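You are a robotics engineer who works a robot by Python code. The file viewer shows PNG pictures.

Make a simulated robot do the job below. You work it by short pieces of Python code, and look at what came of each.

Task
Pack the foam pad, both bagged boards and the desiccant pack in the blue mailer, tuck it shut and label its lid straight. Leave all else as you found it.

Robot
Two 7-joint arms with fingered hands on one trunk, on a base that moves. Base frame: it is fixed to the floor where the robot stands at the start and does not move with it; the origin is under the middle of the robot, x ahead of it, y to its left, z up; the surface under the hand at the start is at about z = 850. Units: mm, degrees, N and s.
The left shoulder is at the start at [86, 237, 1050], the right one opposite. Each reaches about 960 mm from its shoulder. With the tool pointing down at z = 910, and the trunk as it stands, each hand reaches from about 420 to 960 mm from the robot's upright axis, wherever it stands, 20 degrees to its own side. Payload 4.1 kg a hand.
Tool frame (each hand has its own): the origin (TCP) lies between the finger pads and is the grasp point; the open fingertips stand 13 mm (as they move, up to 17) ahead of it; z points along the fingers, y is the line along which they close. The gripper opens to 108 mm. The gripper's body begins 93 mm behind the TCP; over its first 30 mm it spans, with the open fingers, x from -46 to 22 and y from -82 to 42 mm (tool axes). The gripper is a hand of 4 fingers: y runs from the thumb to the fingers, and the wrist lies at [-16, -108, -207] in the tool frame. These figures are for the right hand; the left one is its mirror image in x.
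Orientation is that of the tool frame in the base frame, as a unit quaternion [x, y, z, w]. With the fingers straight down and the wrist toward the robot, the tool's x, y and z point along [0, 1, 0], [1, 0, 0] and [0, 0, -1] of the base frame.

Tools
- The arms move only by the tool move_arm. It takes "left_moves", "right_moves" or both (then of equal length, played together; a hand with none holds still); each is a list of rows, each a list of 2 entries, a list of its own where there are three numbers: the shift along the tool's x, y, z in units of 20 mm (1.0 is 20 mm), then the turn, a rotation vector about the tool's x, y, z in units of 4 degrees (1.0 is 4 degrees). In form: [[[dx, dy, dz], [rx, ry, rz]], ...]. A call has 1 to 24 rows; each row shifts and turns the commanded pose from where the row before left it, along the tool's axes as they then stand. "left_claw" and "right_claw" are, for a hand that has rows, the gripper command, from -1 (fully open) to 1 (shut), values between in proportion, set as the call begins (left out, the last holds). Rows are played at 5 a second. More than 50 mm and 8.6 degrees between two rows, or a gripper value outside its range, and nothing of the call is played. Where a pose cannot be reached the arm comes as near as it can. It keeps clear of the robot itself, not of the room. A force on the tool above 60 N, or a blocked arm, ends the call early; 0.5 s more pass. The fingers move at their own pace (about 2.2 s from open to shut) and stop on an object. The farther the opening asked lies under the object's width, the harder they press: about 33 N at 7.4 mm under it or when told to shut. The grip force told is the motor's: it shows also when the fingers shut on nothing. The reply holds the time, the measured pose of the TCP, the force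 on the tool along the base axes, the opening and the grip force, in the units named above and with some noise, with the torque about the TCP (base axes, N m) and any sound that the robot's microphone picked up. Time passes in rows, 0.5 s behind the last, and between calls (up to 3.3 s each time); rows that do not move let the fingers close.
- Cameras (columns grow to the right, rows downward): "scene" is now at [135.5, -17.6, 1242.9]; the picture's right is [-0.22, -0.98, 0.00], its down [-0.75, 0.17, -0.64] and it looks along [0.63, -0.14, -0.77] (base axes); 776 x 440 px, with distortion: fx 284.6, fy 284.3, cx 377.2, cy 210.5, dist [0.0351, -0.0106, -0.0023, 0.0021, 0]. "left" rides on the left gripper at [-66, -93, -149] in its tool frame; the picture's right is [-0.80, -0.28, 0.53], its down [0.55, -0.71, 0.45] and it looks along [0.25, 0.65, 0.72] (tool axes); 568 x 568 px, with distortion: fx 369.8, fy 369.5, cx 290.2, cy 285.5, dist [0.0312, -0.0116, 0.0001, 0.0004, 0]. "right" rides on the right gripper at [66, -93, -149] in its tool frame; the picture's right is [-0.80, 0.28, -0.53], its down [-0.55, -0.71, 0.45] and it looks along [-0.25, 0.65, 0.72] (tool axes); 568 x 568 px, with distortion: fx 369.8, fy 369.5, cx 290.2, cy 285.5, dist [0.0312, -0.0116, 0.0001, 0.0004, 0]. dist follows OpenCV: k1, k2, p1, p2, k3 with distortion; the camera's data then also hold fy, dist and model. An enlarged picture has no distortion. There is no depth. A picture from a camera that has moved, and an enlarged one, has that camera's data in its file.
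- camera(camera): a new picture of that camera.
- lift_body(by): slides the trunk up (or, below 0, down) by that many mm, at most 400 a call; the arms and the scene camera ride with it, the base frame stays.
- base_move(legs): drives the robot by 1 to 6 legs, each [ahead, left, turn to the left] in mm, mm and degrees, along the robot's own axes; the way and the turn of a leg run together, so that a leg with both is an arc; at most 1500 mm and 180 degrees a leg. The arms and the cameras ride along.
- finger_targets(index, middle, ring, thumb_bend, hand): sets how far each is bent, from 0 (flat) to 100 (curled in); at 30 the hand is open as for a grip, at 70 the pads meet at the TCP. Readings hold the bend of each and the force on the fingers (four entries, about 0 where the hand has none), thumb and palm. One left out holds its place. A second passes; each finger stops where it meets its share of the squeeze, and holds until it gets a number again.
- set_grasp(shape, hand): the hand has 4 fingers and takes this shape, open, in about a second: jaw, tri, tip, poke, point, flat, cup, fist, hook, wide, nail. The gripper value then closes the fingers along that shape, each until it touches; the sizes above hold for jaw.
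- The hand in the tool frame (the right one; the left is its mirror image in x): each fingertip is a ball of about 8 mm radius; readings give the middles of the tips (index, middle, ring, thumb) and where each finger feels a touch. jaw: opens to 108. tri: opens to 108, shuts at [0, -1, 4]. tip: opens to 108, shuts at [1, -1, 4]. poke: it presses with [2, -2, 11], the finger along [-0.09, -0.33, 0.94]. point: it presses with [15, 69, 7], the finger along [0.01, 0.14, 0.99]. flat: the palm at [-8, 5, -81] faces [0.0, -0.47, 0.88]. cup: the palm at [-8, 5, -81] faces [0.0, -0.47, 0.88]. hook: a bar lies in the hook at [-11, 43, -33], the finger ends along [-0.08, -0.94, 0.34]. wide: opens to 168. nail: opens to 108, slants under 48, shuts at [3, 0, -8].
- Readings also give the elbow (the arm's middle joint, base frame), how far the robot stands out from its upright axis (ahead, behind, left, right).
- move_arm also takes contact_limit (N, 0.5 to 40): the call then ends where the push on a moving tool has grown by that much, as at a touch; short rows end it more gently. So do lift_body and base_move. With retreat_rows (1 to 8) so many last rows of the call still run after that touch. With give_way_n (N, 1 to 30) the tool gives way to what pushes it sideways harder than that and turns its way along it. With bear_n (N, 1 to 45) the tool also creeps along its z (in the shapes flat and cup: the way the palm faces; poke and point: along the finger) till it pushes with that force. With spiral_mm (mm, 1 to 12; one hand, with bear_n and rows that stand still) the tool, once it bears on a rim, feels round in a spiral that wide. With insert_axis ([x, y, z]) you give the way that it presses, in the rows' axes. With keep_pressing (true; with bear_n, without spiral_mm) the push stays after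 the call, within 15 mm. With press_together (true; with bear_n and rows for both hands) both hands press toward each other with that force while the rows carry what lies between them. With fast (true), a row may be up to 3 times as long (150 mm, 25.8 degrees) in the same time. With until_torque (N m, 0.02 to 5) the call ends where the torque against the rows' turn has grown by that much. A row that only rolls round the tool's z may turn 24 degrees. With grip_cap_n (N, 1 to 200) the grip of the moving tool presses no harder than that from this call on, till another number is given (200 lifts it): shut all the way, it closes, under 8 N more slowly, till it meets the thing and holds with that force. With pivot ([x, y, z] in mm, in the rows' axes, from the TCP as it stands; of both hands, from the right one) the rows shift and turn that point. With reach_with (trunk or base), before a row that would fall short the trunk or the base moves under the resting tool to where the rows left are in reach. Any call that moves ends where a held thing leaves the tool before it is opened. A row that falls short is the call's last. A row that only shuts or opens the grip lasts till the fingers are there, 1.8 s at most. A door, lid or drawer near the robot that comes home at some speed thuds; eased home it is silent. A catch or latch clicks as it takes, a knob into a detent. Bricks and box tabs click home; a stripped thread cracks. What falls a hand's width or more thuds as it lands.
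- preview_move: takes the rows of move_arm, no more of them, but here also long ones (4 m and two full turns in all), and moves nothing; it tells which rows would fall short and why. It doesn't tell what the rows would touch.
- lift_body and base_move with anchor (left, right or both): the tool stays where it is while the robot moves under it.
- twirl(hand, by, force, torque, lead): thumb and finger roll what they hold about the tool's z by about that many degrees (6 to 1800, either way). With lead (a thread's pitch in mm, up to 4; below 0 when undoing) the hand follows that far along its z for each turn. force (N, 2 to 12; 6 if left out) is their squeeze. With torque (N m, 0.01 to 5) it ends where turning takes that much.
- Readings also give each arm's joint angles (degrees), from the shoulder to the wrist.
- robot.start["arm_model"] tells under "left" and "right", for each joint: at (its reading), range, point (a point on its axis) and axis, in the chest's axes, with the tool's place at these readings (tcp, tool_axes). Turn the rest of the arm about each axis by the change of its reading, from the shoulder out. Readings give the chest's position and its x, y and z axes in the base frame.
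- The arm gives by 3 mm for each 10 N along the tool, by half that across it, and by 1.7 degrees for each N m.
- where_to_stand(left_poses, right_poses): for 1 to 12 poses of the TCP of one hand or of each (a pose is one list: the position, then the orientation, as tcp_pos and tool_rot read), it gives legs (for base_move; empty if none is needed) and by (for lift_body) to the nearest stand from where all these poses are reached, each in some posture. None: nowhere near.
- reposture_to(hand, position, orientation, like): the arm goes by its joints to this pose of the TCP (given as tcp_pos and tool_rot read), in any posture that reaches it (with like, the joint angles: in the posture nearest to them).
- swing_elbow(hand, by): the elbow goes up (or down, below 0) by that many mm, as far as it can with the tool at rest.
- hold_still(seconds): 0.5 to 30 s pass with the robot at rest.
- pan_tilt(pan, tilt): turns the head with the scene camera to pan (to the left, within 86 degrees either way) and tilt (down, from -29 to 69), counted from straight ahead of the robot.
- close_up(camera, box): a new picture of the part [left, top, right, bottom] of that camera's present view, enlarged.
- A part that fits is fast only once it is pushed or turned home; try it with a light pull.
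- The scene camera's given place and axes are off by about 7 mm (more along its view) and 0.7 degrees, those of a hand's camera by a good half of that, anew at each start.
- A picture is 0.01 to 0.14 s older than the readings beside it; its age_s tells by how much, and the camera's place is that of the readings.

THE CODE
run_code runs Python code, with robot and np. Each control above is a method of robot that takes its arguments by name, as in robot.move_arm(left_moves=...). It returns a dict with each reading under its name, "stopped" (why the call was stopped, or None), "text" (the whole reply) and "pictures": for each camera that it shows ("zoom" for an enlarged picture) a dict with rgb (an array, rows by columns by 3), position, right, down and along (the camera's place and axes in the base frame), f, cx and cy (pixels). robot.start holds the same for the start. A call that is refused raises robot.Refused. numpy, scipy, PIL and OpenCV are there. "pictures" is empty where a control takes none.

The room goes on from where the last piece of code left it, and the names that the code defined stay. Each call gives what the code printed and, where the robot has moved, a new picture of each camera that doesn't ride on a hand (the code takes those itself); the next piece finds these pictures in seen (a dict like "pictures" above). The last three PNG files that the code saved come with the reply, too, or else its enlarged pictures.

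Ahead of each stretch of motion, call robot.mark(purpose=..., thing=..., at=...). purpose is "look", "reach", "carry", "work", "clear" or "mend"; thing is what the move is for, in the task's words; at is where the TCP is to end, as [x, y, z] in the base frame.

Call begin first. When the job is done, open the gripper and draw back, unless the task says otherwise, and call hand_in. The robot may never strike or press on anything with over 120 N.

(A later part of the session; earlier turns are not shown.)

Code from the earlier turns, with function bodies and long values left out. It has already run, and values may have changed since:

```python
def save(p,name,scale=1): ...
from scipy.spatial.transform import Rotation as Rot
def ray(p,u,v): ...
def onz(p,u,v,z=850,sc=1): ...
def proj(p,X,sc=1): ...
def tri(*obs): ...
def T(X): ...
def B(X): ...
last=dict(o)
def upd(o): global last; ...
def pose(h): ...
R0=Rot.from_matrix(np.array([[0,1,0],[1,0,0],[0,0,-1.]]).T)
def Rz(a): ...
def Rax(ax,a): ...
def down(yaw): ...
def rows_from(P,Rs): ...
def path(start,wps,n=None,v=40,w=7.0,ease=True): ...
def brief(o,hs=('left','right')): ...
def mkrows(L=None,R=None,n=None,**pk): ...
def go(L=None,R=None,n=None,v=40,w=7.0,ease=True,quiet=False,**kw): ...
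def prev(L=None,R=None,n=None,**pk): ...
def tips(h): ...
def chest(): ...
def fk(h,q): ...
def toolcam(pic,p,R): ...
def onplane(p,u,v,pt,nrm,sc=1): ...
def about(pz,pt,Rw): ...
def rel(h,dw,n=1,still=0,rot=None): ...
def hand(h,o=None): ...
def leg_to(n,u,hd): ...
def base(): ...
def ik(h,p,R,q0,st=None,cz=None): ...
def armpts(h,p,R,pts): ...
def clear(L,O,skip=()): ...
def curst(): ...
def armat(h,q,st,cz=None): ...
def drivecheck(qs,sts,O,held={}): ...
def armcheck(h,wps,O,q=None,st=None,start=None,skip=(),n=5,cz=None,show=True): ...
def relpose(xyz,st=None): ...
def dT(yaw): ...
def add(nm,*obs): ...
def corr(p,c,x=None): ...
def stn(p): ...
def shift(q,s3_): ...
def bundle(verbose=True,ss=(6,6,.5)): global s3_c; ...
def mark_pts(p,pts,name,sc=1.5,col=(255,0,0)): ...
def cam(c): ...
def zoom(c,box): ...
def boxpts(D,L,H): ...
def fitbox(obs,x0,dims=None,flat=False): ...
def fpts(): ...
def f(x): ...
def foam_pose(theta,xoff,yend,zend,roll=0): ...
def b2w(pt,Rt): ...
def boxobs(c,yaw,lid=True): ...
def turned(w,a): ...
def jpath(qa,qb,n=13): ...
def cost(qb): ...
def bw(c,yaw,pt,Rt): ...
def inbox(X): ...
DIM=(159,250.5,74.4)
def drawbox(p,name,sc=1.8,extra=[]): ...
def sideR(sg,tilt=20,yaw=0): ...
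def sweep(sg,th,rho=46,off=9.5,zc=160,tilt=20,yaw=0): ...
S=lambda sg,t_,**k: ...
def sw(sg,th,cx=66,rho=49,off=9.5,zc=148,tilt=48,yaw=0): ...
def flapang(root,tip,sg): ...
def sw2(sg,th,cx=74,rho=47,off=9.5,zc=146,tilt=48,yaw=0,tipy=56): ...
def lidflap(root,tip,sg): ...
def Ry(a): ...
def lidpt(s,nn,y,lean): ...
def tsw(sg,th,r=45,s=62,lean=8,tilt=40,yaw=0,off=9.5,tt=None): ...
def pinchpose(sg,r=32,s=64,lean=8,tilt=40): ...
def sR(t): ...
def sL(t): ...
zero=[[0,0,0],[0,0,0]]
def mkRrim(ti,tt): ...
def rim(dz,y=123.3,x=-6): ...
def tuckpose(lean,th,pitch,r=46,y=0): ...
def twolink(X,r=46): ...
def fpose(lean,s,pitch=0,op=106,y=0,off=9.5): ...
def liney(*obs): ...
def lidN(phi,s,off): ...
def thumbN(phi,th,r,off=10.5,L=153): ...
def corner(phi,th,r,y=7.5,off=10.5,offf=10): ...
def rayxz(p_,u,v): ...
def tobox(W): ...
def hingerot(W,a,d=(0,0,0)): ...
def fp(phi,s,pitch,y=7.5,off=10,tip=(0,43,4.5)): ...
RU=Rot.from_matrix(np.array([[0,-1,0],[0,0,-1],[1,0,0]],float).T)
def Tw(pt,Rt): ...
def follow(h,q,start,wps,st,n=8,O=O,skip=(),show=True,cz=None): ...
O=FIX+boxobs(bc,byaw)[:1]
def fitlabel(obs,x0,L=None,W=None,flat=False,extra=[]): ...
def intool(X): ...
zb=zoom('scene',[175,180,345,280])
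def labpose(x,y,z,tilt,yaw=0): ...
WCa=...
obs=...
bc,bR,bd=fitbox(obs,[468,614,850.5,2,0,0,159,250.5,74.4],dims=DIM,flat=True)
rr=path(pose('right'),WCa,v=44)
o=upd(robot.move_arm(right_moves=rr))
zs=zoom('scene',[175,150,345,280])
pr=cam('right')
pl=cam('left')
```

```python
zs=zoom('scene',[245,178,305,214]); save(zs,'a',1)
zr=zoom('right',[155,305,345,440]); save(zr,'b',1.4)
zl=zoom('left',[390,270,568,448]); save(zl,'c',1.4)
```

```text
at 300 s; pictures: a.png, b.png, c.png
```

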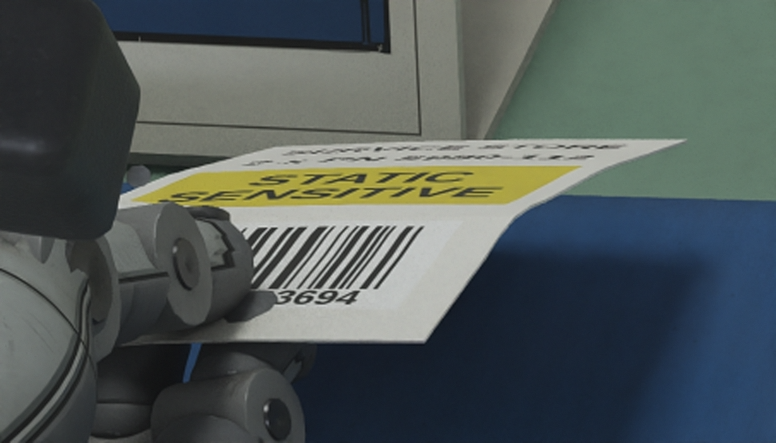

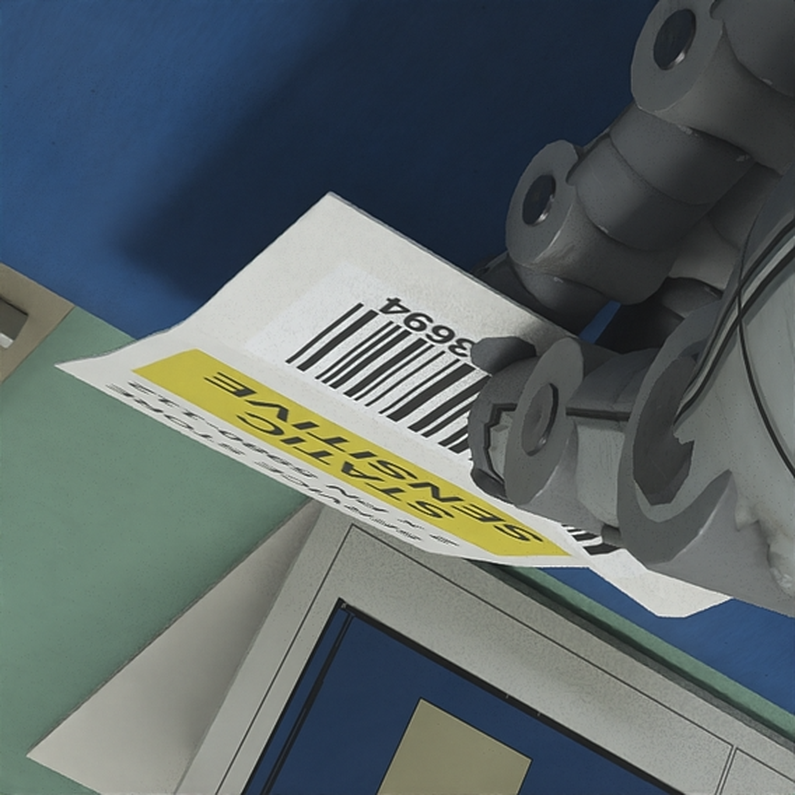

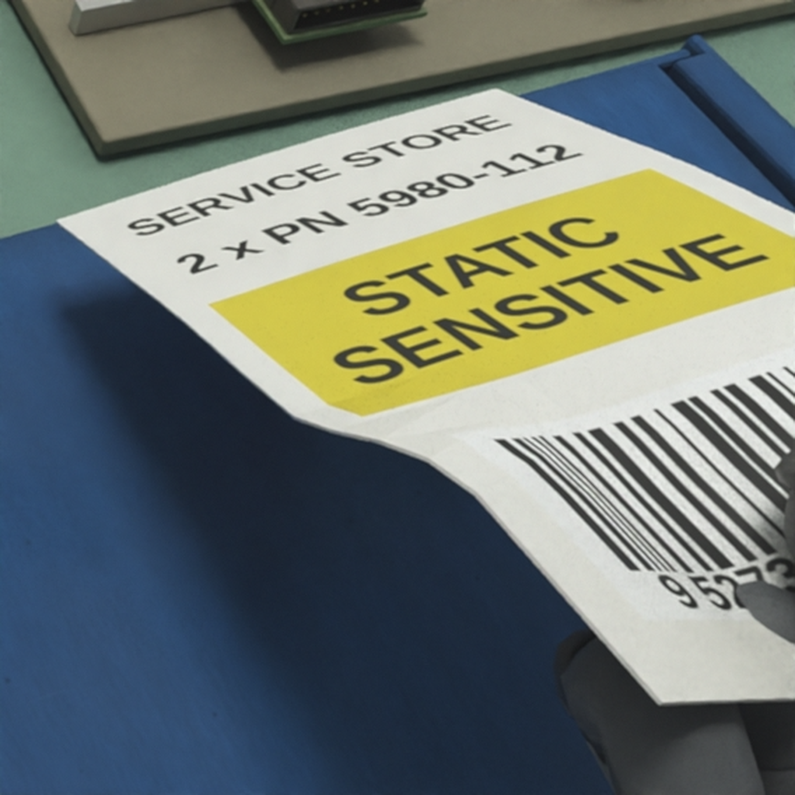

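```python
M={'FR':[(zs,687,140,1),(zr,53,364,1.4),(zl,499,89,1.4)],'FL':[(zs,272,142,1),(zr,436,553,1.4),(zl,56,221,1.4)],'NR':[(zs,425,342,1),(zr,331,192,1.4)],
   'yFL':[(zs,184,167,1),(zl,208,304,1.4)],'yFR':[(zs,583,167,1),(zr,133,370,1.4),(zl,651,169,1.4)],'yNR':[(zs,506,204,1),(zr,197,348,1.4)],'yNL':[(zr,573,555,1.4),(zl,365,415,1.4)]}
for k,v in M.items():
    X,e=tri(*v); print(k,inbox(X),e, 'scene+left', inbox(tri(v[0],v[-1])[0]))
# box corners seen by each hand camera
for nm,p_,u,v in (('R BRt',pr,134,430),('R BLt',pr,496,636),('R FRt',pr,274,165),('L BRt',pl,766,392),('Lz BRt',zl,699,36)):
    print(nm,inbox(onplane(p_,u,v,B([0,0,924.9]),[0,0,1],1.4)))
print('R lid corners',inbox(onplane(pr,303,189,B([0,0,922.7]),[0,0,1],1.4)),inbox(onplane(pr,155,440,B([0,0,924.5]),[0,0,1],1.4)))
```

```text
FR [ 66.3 -58.8  97.6] [2.4, 2.7, 0.7] scene+left [ 67.1 -60.7  96.7]
FL [67.4 18.  93.1] [2.9, 3.1, 0.3] scene+left [69.2 16.4 91.7]
NR [-22.  -46.6 127. ] [1.7, 1.7] scene+left [-22.  -46.6 127. ]
yFL [ 37.2  15.  112.6] [0.4, 0.4] scene+left [ 37.2  15.  112.6]
yFR [ 35.6 -51.8 116.3] [2.7, 3.1, 0.7] scene+left [ 36.4 -54.  115.3]
yNR [ 28.7 -42.7 113.2] [0.6, 0.6] scene+left [ 28.7 -42.7 113.2]
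yNL [  9.3  15.7 128.3] [0.0, 0.0] scene+left [  9.3  15.7 128.3]
R BRt [  77.9 -119.6   74.4]
R BLt [ 78.4 126.7  74.4]
R FRt [ -81.4 -119.2   74.4]
L BRt [  77.7 -121.1   74.4]
Lz BRt [  79.5 -122.6   74.4]
R lid corners [ -80.  -106.9   72.2] [  77.2 -108.4   74. ]
at 300 s; pictures: none, as the robot has not moved
```

```python
gR,RgR=tobox(pose('right'))
Fm=np.array([67.3,-20.8,95.0]); Fm2=np.array([57.5,-20.0,82.5])
dR=Rz(1.6)*Rot.from_euler('x',3.3,degrees=True)
WR=[b2w(Fm2+dR.apply(gR-Fm),dR*RgR)]
RL=Rz(-90)*R0
def lpress(x,y,z,lean=8): return b2w(np.array([x,y,z]),Rot.from_euler('x',-lean,degrees=True)*RL)
print(lpress(0,0,0)[1].apply([0,0,1]), (b2w([0,0,0],Rot.identity())[1].inv()*lpress(0,0,0)[1]).apply([[0,0,1],[0,1,0]]))
WL=[lpress(40,30,150,18)]
q=armcheck('left',WL+[lpress(40,-20,86,0),lpress(-45,-20,86,0)],O,skip=('mailer',))
print(inbox(WR[0][0])); a=mkrows(WL,WR,None,v=25); print(len(a['left_moves']),robot.preview_move(**a)['text'])
```

```text
[-0.  -0.1 -1. ] [[ 0.  -0.1 -1. ]
 [ 0.  -1.   0.1]]
left T [ 506.2  645.9 1000.5] q [ 39.  55.  -1.  99. 114. -96. -43.] err 0.0 elbow [220. 863. 996.] (115, 'fore', 'table')
left T [508.3 595.9 936.5] q [ 42.  52. -15. 108.  97. -95. -36.] err 0.0 elbow [244. 840. 990.] (94, 'fing', 'table')
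left T [423.4 592.3 936.5] q [ 32.  57.  -9. 125. 101. -93. -28.] err 0.0 elbow [188. 875. 979.] (94, 'fing', 'table')
[-41.7 -18.6 125.2]
15 every row is in reach
left fingertips at the last pose, as now bent (base frame): [[685.0, 400.0, 1006.0], [703.0, 395.0, 1006.0], [720.0, 390.0, 1010.0], [713.0, 448.0, 989.0]]
right fingertips at the last pose, as now bent (base frame): [[611.0, 392.0, 971.0], [616.0, 410.0, 971.0], [619.0, 427.0, 975.0], [615.0, 398.0, 983.0]]
at 300 s; pictures: scene
```

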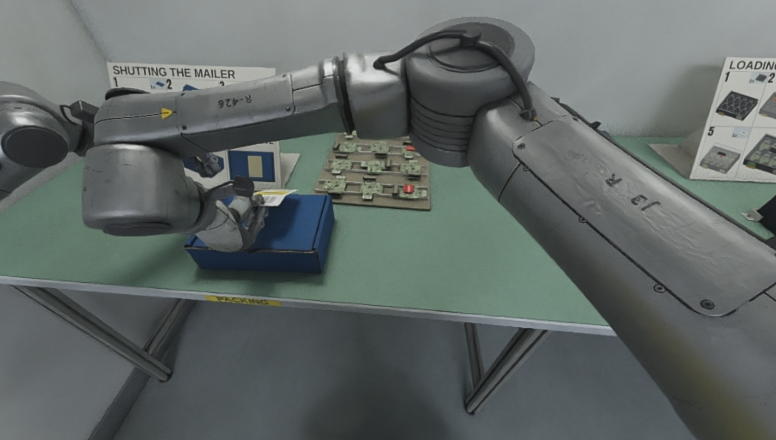

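```python
WL=[lpress(42,58,148,18)]
robot.mark(purpose='carry',thing='label',at=list(labpose(-45,-19,102,17)[0]))
o=go(L=WL,R=WR,v=25)
print(inbox(pose('right')[0]),last['left_fingertips'])
zs=zoom('scene',[225,175,315,230]); save(zs,'a',1.2)
zr=zoom('right',[85,280,385,480]); save(zr,'b',1.4)
pl=cam('left'); save(pl,'c',1.4)
```

```text
t 304.4 stopped: None
left T [506.2 674.2 999. ] base [713.4 449.3 999. ] F_T [-0.   0.1  0. ] w 40.1 gf 0.1 ff [0.0, 0.0, 0.0, 0.1, 0.0, 0.1] J [38.4, 58.4, -0.1, 96.3, 116.4, -96.7, -46.4]
right T [425.8 593.2 976.1] base [609.4 402.3 976.1] F_T [ 0.5 -0.7  0.3] w 0.1 gf 6.1 ff [3.9, 2.2, 0.0, 0.0, 6.0, 0.0] J [112.2, 0.0, -82.0, 82.3, -109.8, 81.6, 106.4]
  >> left joints allow a turn about the tool's z of: [130.0, -120.0]
  >> right joints allow a turn about the tool's z of: [70.0, -20.0]
[-42.6 -19.2 125.6] [[-9.3, 27.6, 3.9], [10.6, 27.1, 3.6], [27.3, 27.1, -0.3], [1.8, -28.4, 2.5]]
at 304 s; pictures: scene, a.png, b.png, c.png
```

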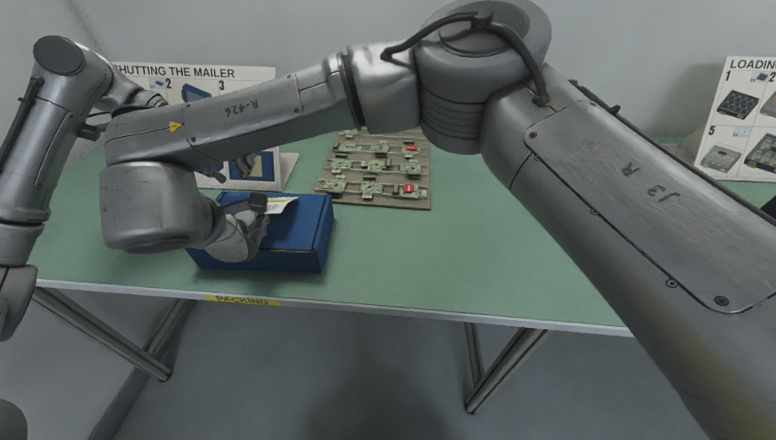

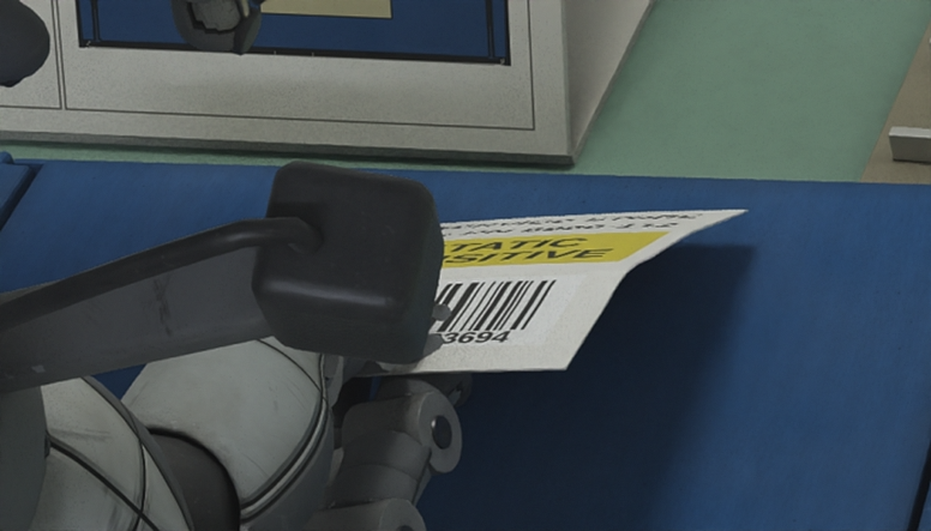

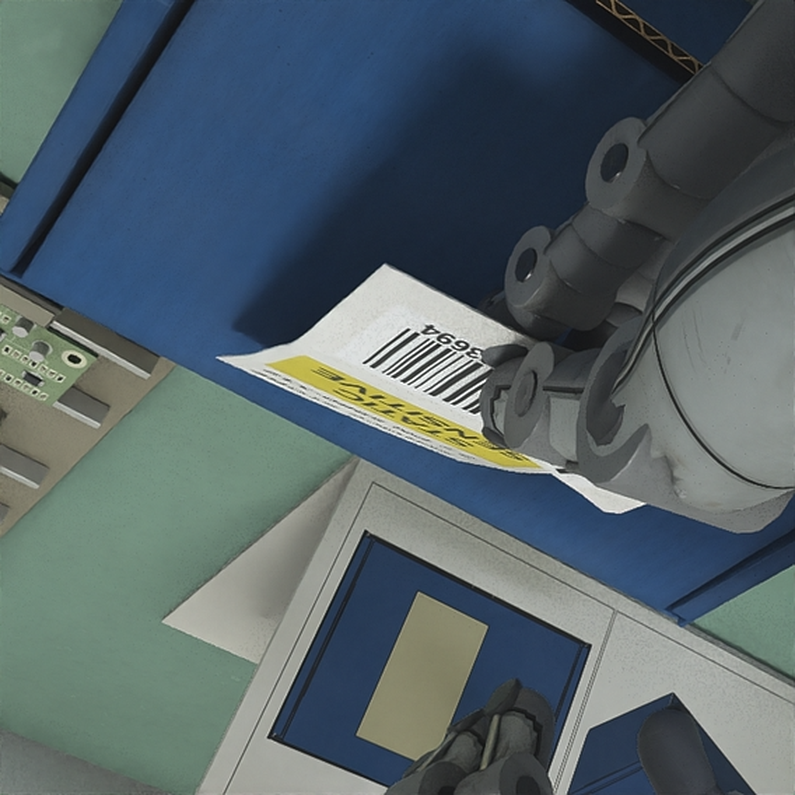

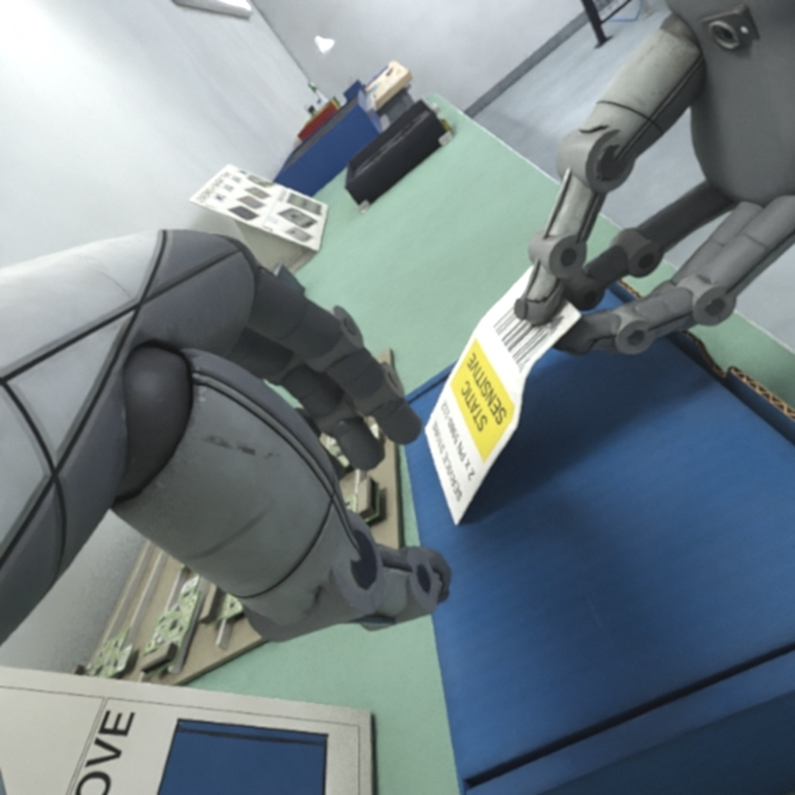

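```python
zl=zoom('left',[270,260,400,390]); save(zl,'a',1.4)
zl2=zoom('left',[290,440,568,568]); save(zl2,'b',1.4)
pr=cam('right'); save(pr,'c',1.4)
```

```text
at 304 s; pictures: a.png, b.png, c.png
```

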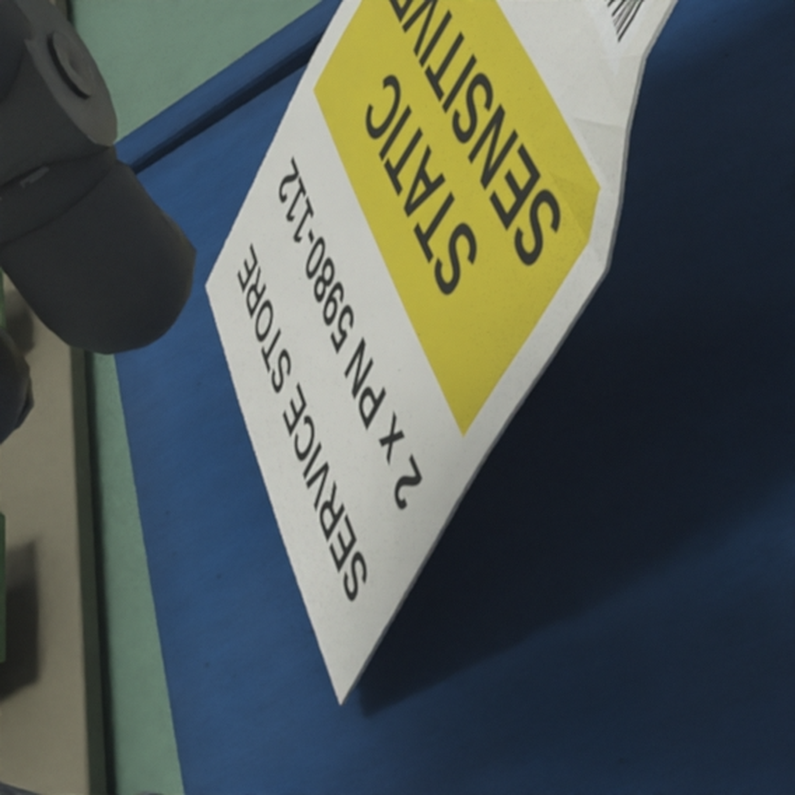

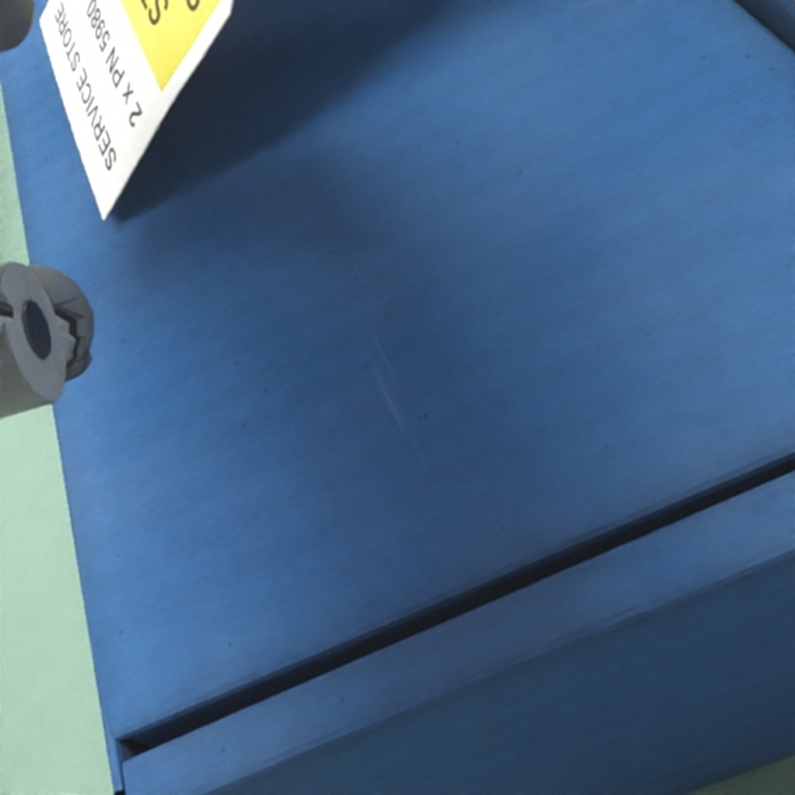

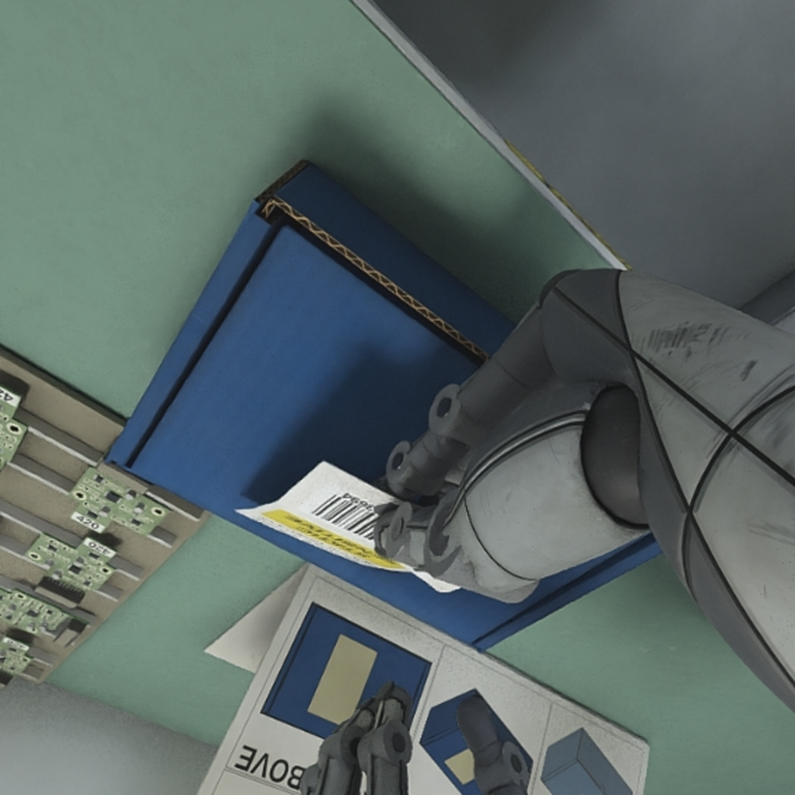

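```python
def onb(p_,u,v,z,sc=1): return inbox(onplane(p_,u,v,B([0,0,850.5+z]),[0,0,1],sc)).round(1)
print('L back edge',onb(zl,118,380,74.4,1.4),onb(zl,185,795,74.4,1.4),onb(zl2,55,405,74.4,1.4),onb(zl2,109,740,74.4,1.4))
print('L lid left edge',onb(zl2,118,738,74.2,1.4),onb(zl2,795,452,73,1.4),' right edge',onb(zl,140,172,74,1.4),onb(zl,305,66,73,1.4))
print('R back edge',onb(pr,131,466,74.4,1.4),onb(pr,250,530,74.4,1.4),onb(pr,470,647,74.4,1.4),'lid FR',onb(pr,282,226,72.3,1.4), 'BRt',onb(pr,105,458,74.4,1.4))
for nm,v in (('FR',[(zs,747,210,1.2),(zr,215,357,1.4),(zl,206,288,1.4)]),('yFR',[(zs,668,232,1.2),(zr,264,367,1.4),(zl,313,91,1.4)]),('yNL',[(zr,542,467,1.4),(zl,599,187,1.4)]),('NR',[(zs,566,368,1.2),(zr,385,264,1.4),(pl,531,267,1.4)])):
    X,e=tri(*v); print(nm,inbox(X),e)
    if len(v)==3: print('    R+L',inbox(tri(v[1],v[2])[0]),tri(v[1],v[2])[1],' S+L',inbox(tri(v[0],v[2])[0]))
print('FL shadow',onb(zl,368,714,74,1.4),[onb(zl,342,703,z_,1.4) for z_ in (75,77,80)])
print('FR shadow',onb(zr,232,328,74,1.4),onb(zs,755,247,74,1.2),[onb(zl,206,288,z_,1.4) for z_ in (80,85,88)])
```

```text
L back edge [ 78.6 -68.5  74.4] [79.   9.5 74.4] [78.6 49.2 74.4] [ 79.1 112.2  74.4]
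L lid left edge [ 77.5 112.3  74.2] [-35.8 113.7  73. ]  right edge [  68.4 -114.4   74. ] [  36.4 -114.1   73. ]
R back edge [  71.  -108.9   74.4] [ 73.6 -40.9  74.4] [ 76.9 119.4  74.4] lid FR [ -81.2 -108.    72.3] BRt [  74.5 -121.    74.4]
FR [ 55.9 -59.5  83.8] [2.2, 3.1, 1.4]
    R+L [ 54.7 -57.5  85.1] [1.8, 1.8]  S+L [ 56.8 -61.7  83.6]
yFR [ 25.3 -53.7 103.9] [2.3, 3.0, 1.5]
    R+L [ 24.4 -51.7 105.2] [1.7, 1.7]  S+L [ 26.  -56.  103.7]
yNL [ -3.5  10.  115.8] [1.2, 1.2]
NR [-45.6 -58.5 131.4] [2.6, 3.9, 2.1]
    R+L [-46.  -56.3 132.3] [2.6, 2.6]  S+L [-44.8 -61.2 131.4]
FL shadow [54.  12.8 74. ] [array([56.4, 10.3, 75. ]), array([55.5, 12.3, 77. ]), array([54.2, 15.3, 80. ])]
FR shadow [ 52.1 -56.4  74. ] [ 54.7 -62.1  74. ] [array([ 58.8, -67.4,  80. ]), array([ 56.5, -60.1,  85. ]), array([ 55.1, -55.7,  88. ])]
at 304 s; pictures: none, as the robot has not moved
```

```python
gR,RgR=tobox(pose('right'))
W=[b2w(gR+[0.5,1.5,-7],RgR),b2w(gR+[-3.5,1.5,-20],Ry(3)*RgR)]
o=go(R=W,n=7,contact_limit=2.5)
print(inbox(pose('right')[0]),last['right_touch'])
zs=zoom('scene',[225,175,315,230]); save(zs,'a',1.2)
zl=zoom('left',[270,190,490,410]); save(zl,'b',1.4)
pr=cam('right'); save(pr,'c',1.4)
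```

```text
t 306.6 stopped: stopped in row 7 (right hand): the force on the tool changed by as much as was asked; the commanded pose now lies on the row's line, as far along as the tool got
right T [424.1 594.1 955.5] base [608.1 403.7 955.5] F_T [-0.5 -0.3  1.3] w 0.1 gf 6.0 ff [4.7, 2.9, 0.0, 0.0, 7.0, 0.0] J [110.1, -0.7, -82.2, 80.9, -108.8, 80.5, 105.3]
  >> right joints allow a turn about the tool's z of: [70.0, -20.0]
  >> stopped in row 7 (right hand): the force on the tool changed by as much as was asked; the commanded pose now lies on the row's line, as far along as the tool got
[-44.3 -18.3 105. ] [[7.8, -5.6, 3.7], [-10.8, -1.9, 4.1], None, [1.5, -4.7, 4.2]]
at 307 s; pictures: scene, a.png, b.png, c.png
```

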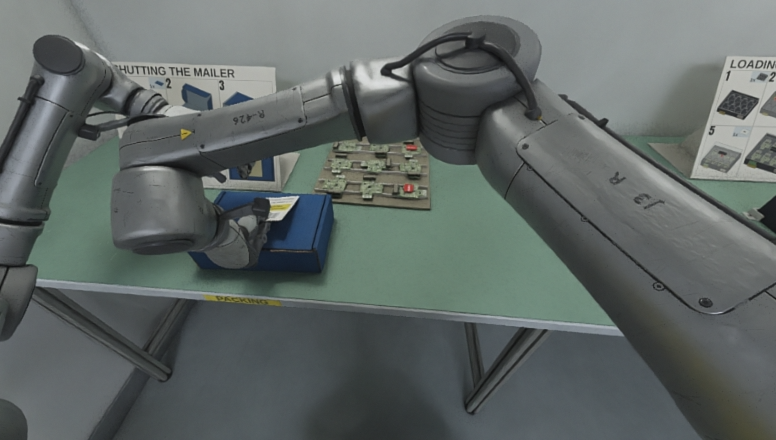

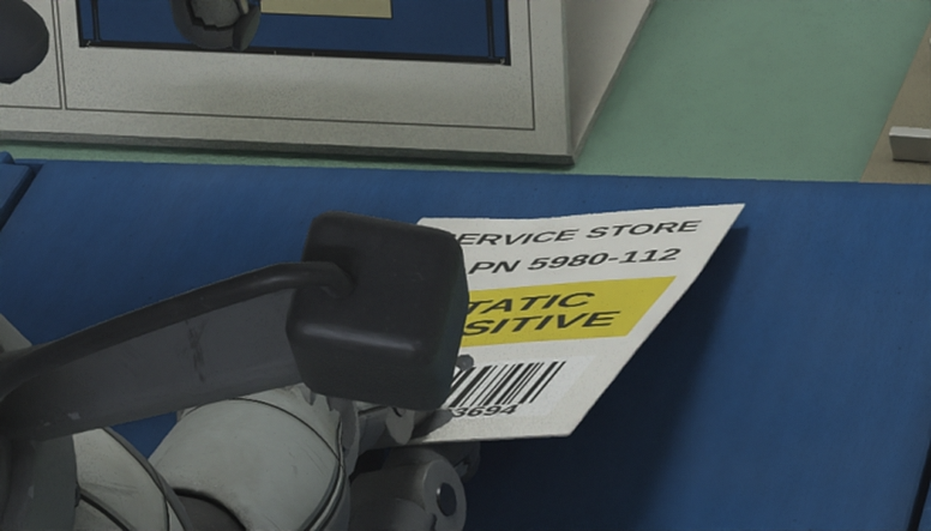

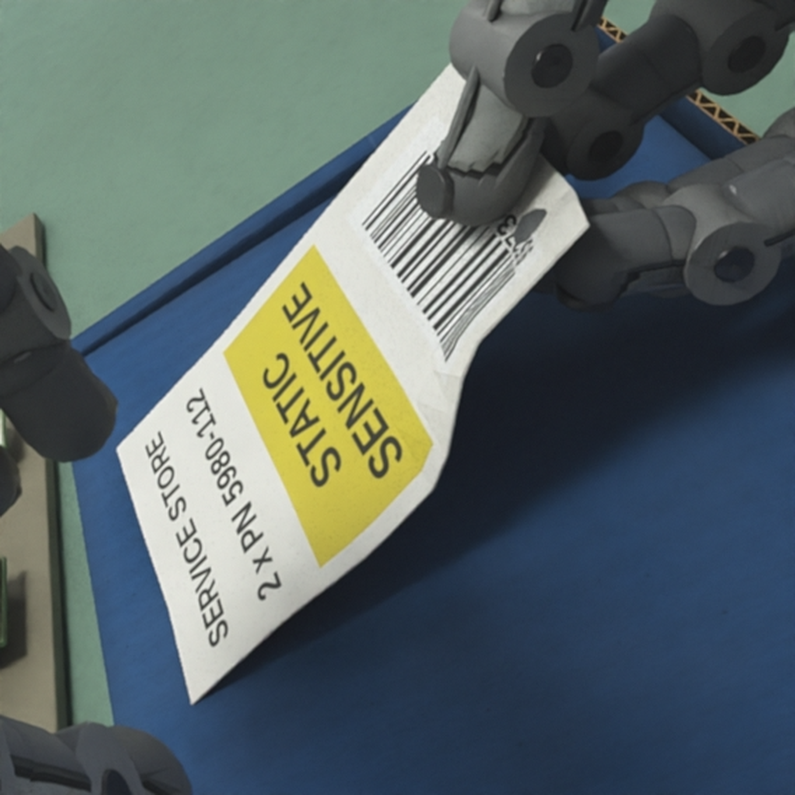

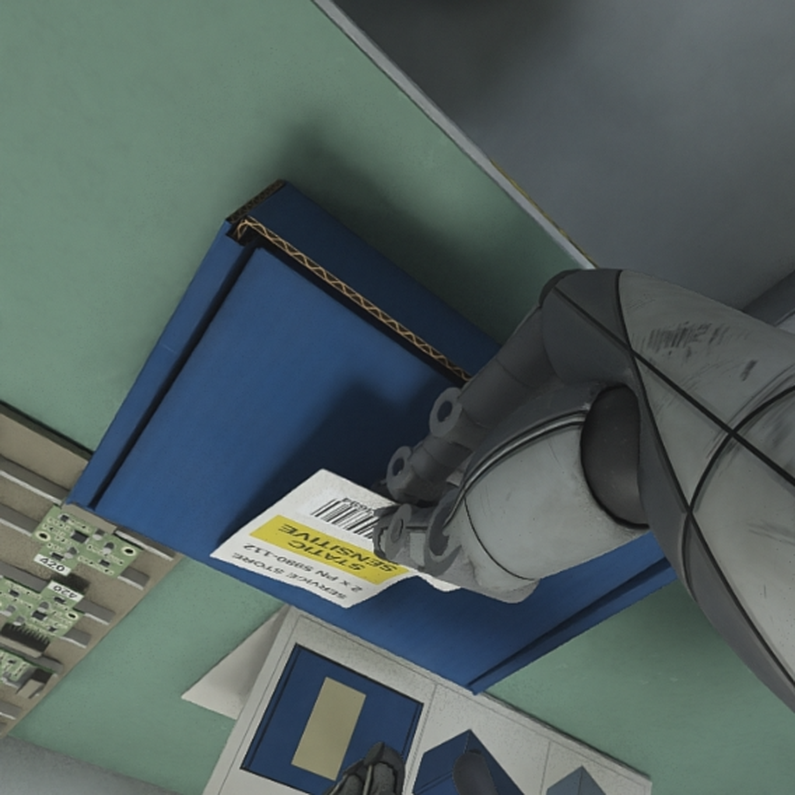

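```python
def lab_meas(D):
    out={}
    for nm,v in D.items():
        X,e=tri(*v); out[nm]=inbox(X); s=f'{nm} {inbox(X).round(1)} {e}'
        if len(v)==3: s+=f'  R+L {inbox(tri(v[1],v[2])[0]).round(1)}  S+L {inbox(tri(v[0],v[2])[0]).round(1)}'
        print(s)
    return out
D={'FR':[(zs,745,204,1.2),(pr,209,556,1.4),(zl,116,450,1.4)],'FL':[(zs,421,218,1.2),(pr,346,607,1.4),(zl,192,704,1.4)],
   'yFR':[(zs,673,277,1.2),(pr,249,535,1.4),(zl,223,354,1.4)],'yNR':[(zs,627,335,1.2),(pr,277,516,1.4),(zl,314,245,1.4)],'yFL':[(pr,375,585,1.4),(zl,320,567,1.4)],
   'NR':[(zs,569,435,1.2),(pr,323,470,1.4),(zl,452,64,1.4)]}
m=lab_meas(D)
print('FL on lid',onb(zl,192,704,74.5,1.4),onb(zs,421,218,74.5,1.2),onb(pr,346,607,74.5,1.4))
print('back edge',onb(zl,75,475,74.4,1.4),onb(zl,110,715,74.4,1.4),onb(zs,300,168,74.4,1.2),onb(zs,850,182,74.4,1.2))
```

```text
FR [ 61.2 -57.5  82.1] [2.3, 2.6, 0.8]  R+L [ 60.2 -55.4  83.8]  S+L [ 61.8 -59.6  81.2]
FL [59.  17.9 76.9] [2.0, 2.4, 1.1]  R+L [58.3 19.4 78.2]  S+L [60.2 16.3 75.9]
yFR [ 25.7 -52.2  91.3] [2.3, 2.6, 1.1]  R+L [ 25.  -50.2  92.8]  S+L [ 26.2 -54.3  90.6]
yNR [ -4.1 -52.2 101.9] [2.6, 2.8, 0.7]  R+L [ -4.6 -49.9 103.5]  S+L [ -3.8 -54.7 101. ]
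yFL [23.6 14.5 86.8] [0.9, 0.9]
NR [-47.4 -55.9 116.5] [2.8, 3.2, 1.2]  R+L [-47.5 -53.5 118. ]  S+L [-47.2 -58.7 115.7]
FL on lid [61.2 14.6 74.5] [61.2 17.1 74.5] [61.2 21.8 74.5]
back edge [ 78.  -70.5  74.4] [79.4  5.9 74.4] [78.1 51.6 74.4] [ 78.  -79.1  74.4]
at 307 s; pictures: none, as the robot has not moved
```

```python
WL=[lpress(47,10,128,8),lpress(47,-21,108,0),lpress(47,-21,98,0)]
lr=path(pose('left'),WL,v=20); d=B(bc+bR.apply([-2,1.0,0.5]))-B(bc)
rr=rel('right',d,2)+[zero]*(len(lr)-2)
print(robot.preview_move(left_moves=lr,right_moves=rr)['text'])
robot.mark(purpose='work',thing='label (pressed onto the lid)',at=list(lpress(47,-21,86,0)[0]))
o=upd(robot.move_arm(left_moves=lr,right_moves=rr)); brief(o)
print([inbox(t).round(1) for t in tips('left')])
zs=zoom('scene',[225,175,315,230]); save(zs,'a',1.2)
pl=cam('left'); save(pl,'b',1.4)
pr=cam('right'); save(pr,'c',1.4)
```

```text
every row is in reach
left fingertips at the last pose, as now bent (base frame): [[676.0, 350.0, 944.0], [694.0, 345.0, 944.0], [710.0, 338.0, 948.0], [704.0, 400.0, 945.0]]
right fingertips at the last pose, as now bent (base frame): [[606.0, 396.0, 955.0], [612.0, 414.0, 952.0], [615.0, 431.0, 957.0], [613.0, 402.0, 965.0]]
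t 308.5 stopped: None
left T [514.9 596.2 949.1] base [693.7 373.3 949.1] F_T [-0.   0.1 -0.4] w 40.1 gf 0.1 ff [0.1, 0.0, 0.0, 0.0, 0.0, 0.1] J [44.7, 54.0, -16.3, 107.5, 99.3, -94.6, -35.2]
right T [421.1 596.3 956.8] base [606.1 406.8 956.8] F_T [ 0.5  0.5 -0.3] w 0.1 gf 6.3 ff [3.7, 2.0, 0.1, 0.0, 5.9, 0.0] J [110.3, -0.9, -82.1, 80.9, -108.8, 80.7, 105.5]
  >> left joints allow a turn about the tool's z of: [150.0, -50.0]
  >> right joints allow a turn about the tool's z of: [70.0, -20.0]
[array([ 37.2, -47.6,  94.6]), array([ 57.1, -47.1,  95. ]), array([ 73.8, -47.2,  98.9]), array([48.4,  8.4, 96.2])]
at 308 s; pictures: scene, a.png, b.png, c.png
```

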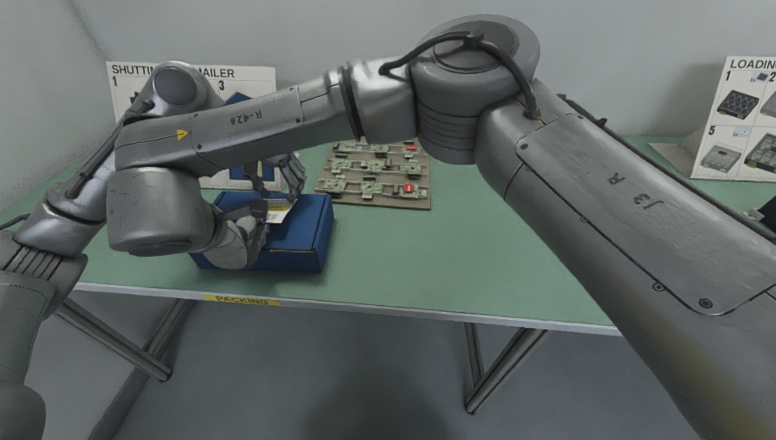

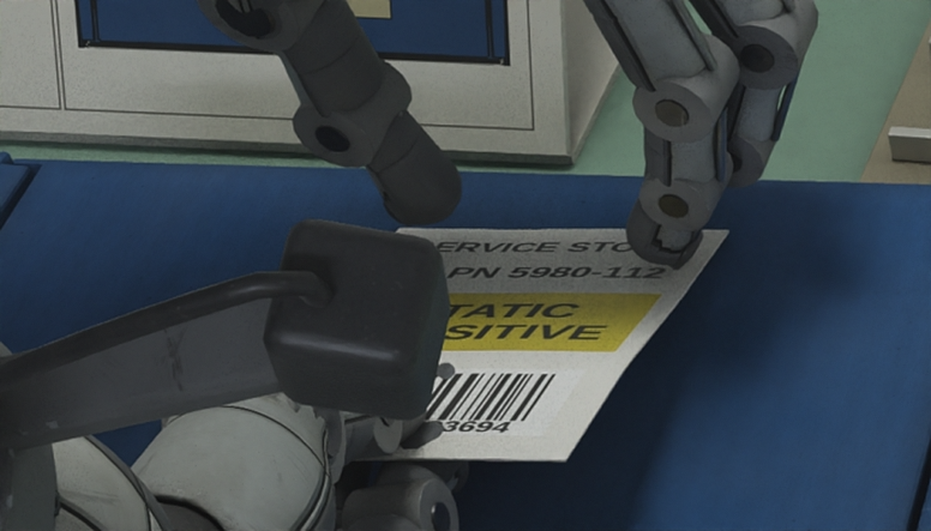

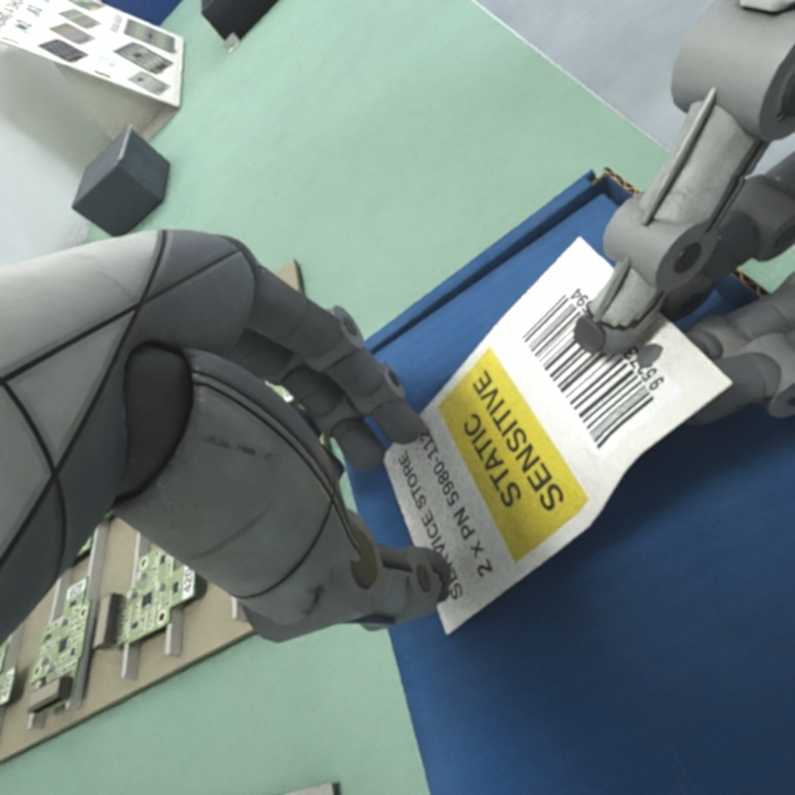

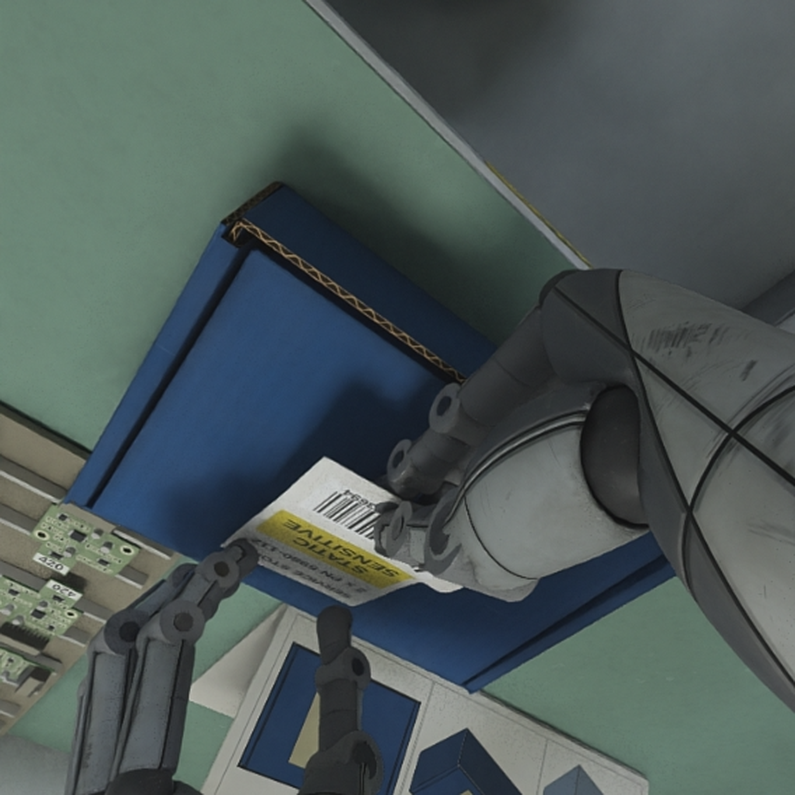

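```python
D={'FR':[(zs,728,231,1.2),(pr,221,546,1.4),(pl,384,456,1.4)],'FL':[(zs,398,228,1.2),(pr,354,606,1.4),(pl,448,634,1.4)],
   'yFR':[(zs,660,295,1.2),(pr,259,527,1.4),(pl,437,407,1.4)],'yNR':[(zs,614,351,1.2),(pr,284,510,1.4),(pl,491,347,1.4)],'yFL':[(pr,380,587,1.4),(pl,515,562,1.4)],
   'NR':[(zs,566,461,1.2),(pr,326,457,1.4),(pl,580,237,1.4)]}
m=lab_meas(D)
print('on lid FL',onb(pl,448,634,75,1.4),onb(zs,398,228,75,1.2),' FR',onb(pl,384,456,75,1.4),onb(zs,728,231,75,1.2))
print('back edge',onb(pl,345,475,74.4,1.4),onb(pl,392,640,74.4,1.4),onb(pl,430,790,74.4,1.4))
print('right edge',onb(pl,380,362,73.5,1.4),onb(pl,598,197,72.3,1.4))
```

```text
FR [ 55.8 -53.7  77.6] [2.8, 3.5, 1.0]  R+L [ 53.6 -51.4  80.2]  S+L [ 56.9 -56.   76.4]
FL [53.  21.4 78.2] [2.7, 3.9, 1.5]  R+L [51.2 22.6 80.2]  S+L [55.2 19.7 76.4]
yFR [ 21.8 -49.4  88.5] [2.8, 4.5, 2.3]  R+L [ 20.3 -47.2  90.7]  S+L [ 23.1 -52.   87.9]
yNR [ -7.7 -49.8  99.9] [3.1, 4.0, 1.4]  R+L [ -8.8 -47.5 102. ]  S+L [ -6.8 -52.5  98.9]
yFL [18.8 16.8 89.9] [2.4, 2.4]
NR [-51.  -55.4 112.3] [3.0, 4.3, 1.8]  R+L [-51.4 -53.2 114.1]  S+L [-50.4 -58.3 111.5]
on lid FL [55.7 19.3 75. ] [57.  20.6 75. ]  FR [ 57.4 -57.   75. ] [ 58.9 -55.4  75. ]
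back edge [ 78.6 -60.8  74.4] [77.1 12.  74.4] [77.6 55.1 74.4]
right edge [  44.3 -107.5   73.5] [ -76.1 -111.4   72.3]
at 308 s; pictures: none, as the robot has not moved
```

```python
pp,RR=pose('right'); ax=RR.inv().apply([0,0,1])
rr=[[[0,0,0],list(ax*(-1.2)/4)]]+[zero]*5
lr=[zero]+rel('left',[0,0,-17],5)
o=upd(robot.move_arm(left_moves=lr,right_moves=rr,contact_limit=7)); brief(o)
pp,RR=pose('left'); print([inbox(t).round(1) for t in tips('left')],[inbox(pp+RR.apply(t)).round(1) for t in last['left_touch'] if t])
zs=zoom('scene',[225,175,315,230]); save(zs,'a',1.2)
pl=cam('left'); save(pl,'b',1.4)
pr=cam('right'); save(pr,'c',1.4)
```

```text
t 310.3 stopped: stopped in row 6 (left hand): the force on the tool changed by as much as was asked; the commanded pose now lies on the row's line, as far along as the tool got
left T [514.6 596.1 938.6] base [693.4 373.3 938.6] F_T [-0.8 -1.   0.9] w 40.1 gf 0.1 ff [0.4, 0.1, 0.0, 0.0, 0.7, 0.1] J [43.8, 53.7, -16.6, 107.6, 98.6, -93.9, -35.8]
right T [422.2 595.3 956.6] base [606.8 405.5 956.6] F_T [ 0.3  0.3 -0.5] w 0.1 gf 6.4 ff [4.0, 1.9, 0.0, 0.0, 5.8, 0.1] J [110.4, -1.3, -82.1, 80.1, -108.5, 81.3, 106.1]
  >> left joints allow a turn about the tool's z of: [150.0, -50.0]
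  >> right joints allow a turn about the tool's z of: [70.0, -20.0]
  >> stopped in row 6 (left hand): the force on the tool changed by as much as was asked; the commanded pose now lies on the row's line, as far along as the tool got
[array([ 36.9, -47.6,  84.1]), array([ 56.8, -47.2,  84.5]), array([ 73.5, -47.3,  88.5]), array([49.1,  8.4, 86. ])] [array([ 36.3, -49.1,  75.2]), array([45.6, 11.3, 75.2])]
at 310 s; pictures: scene, a.png, b.png, c.png
```

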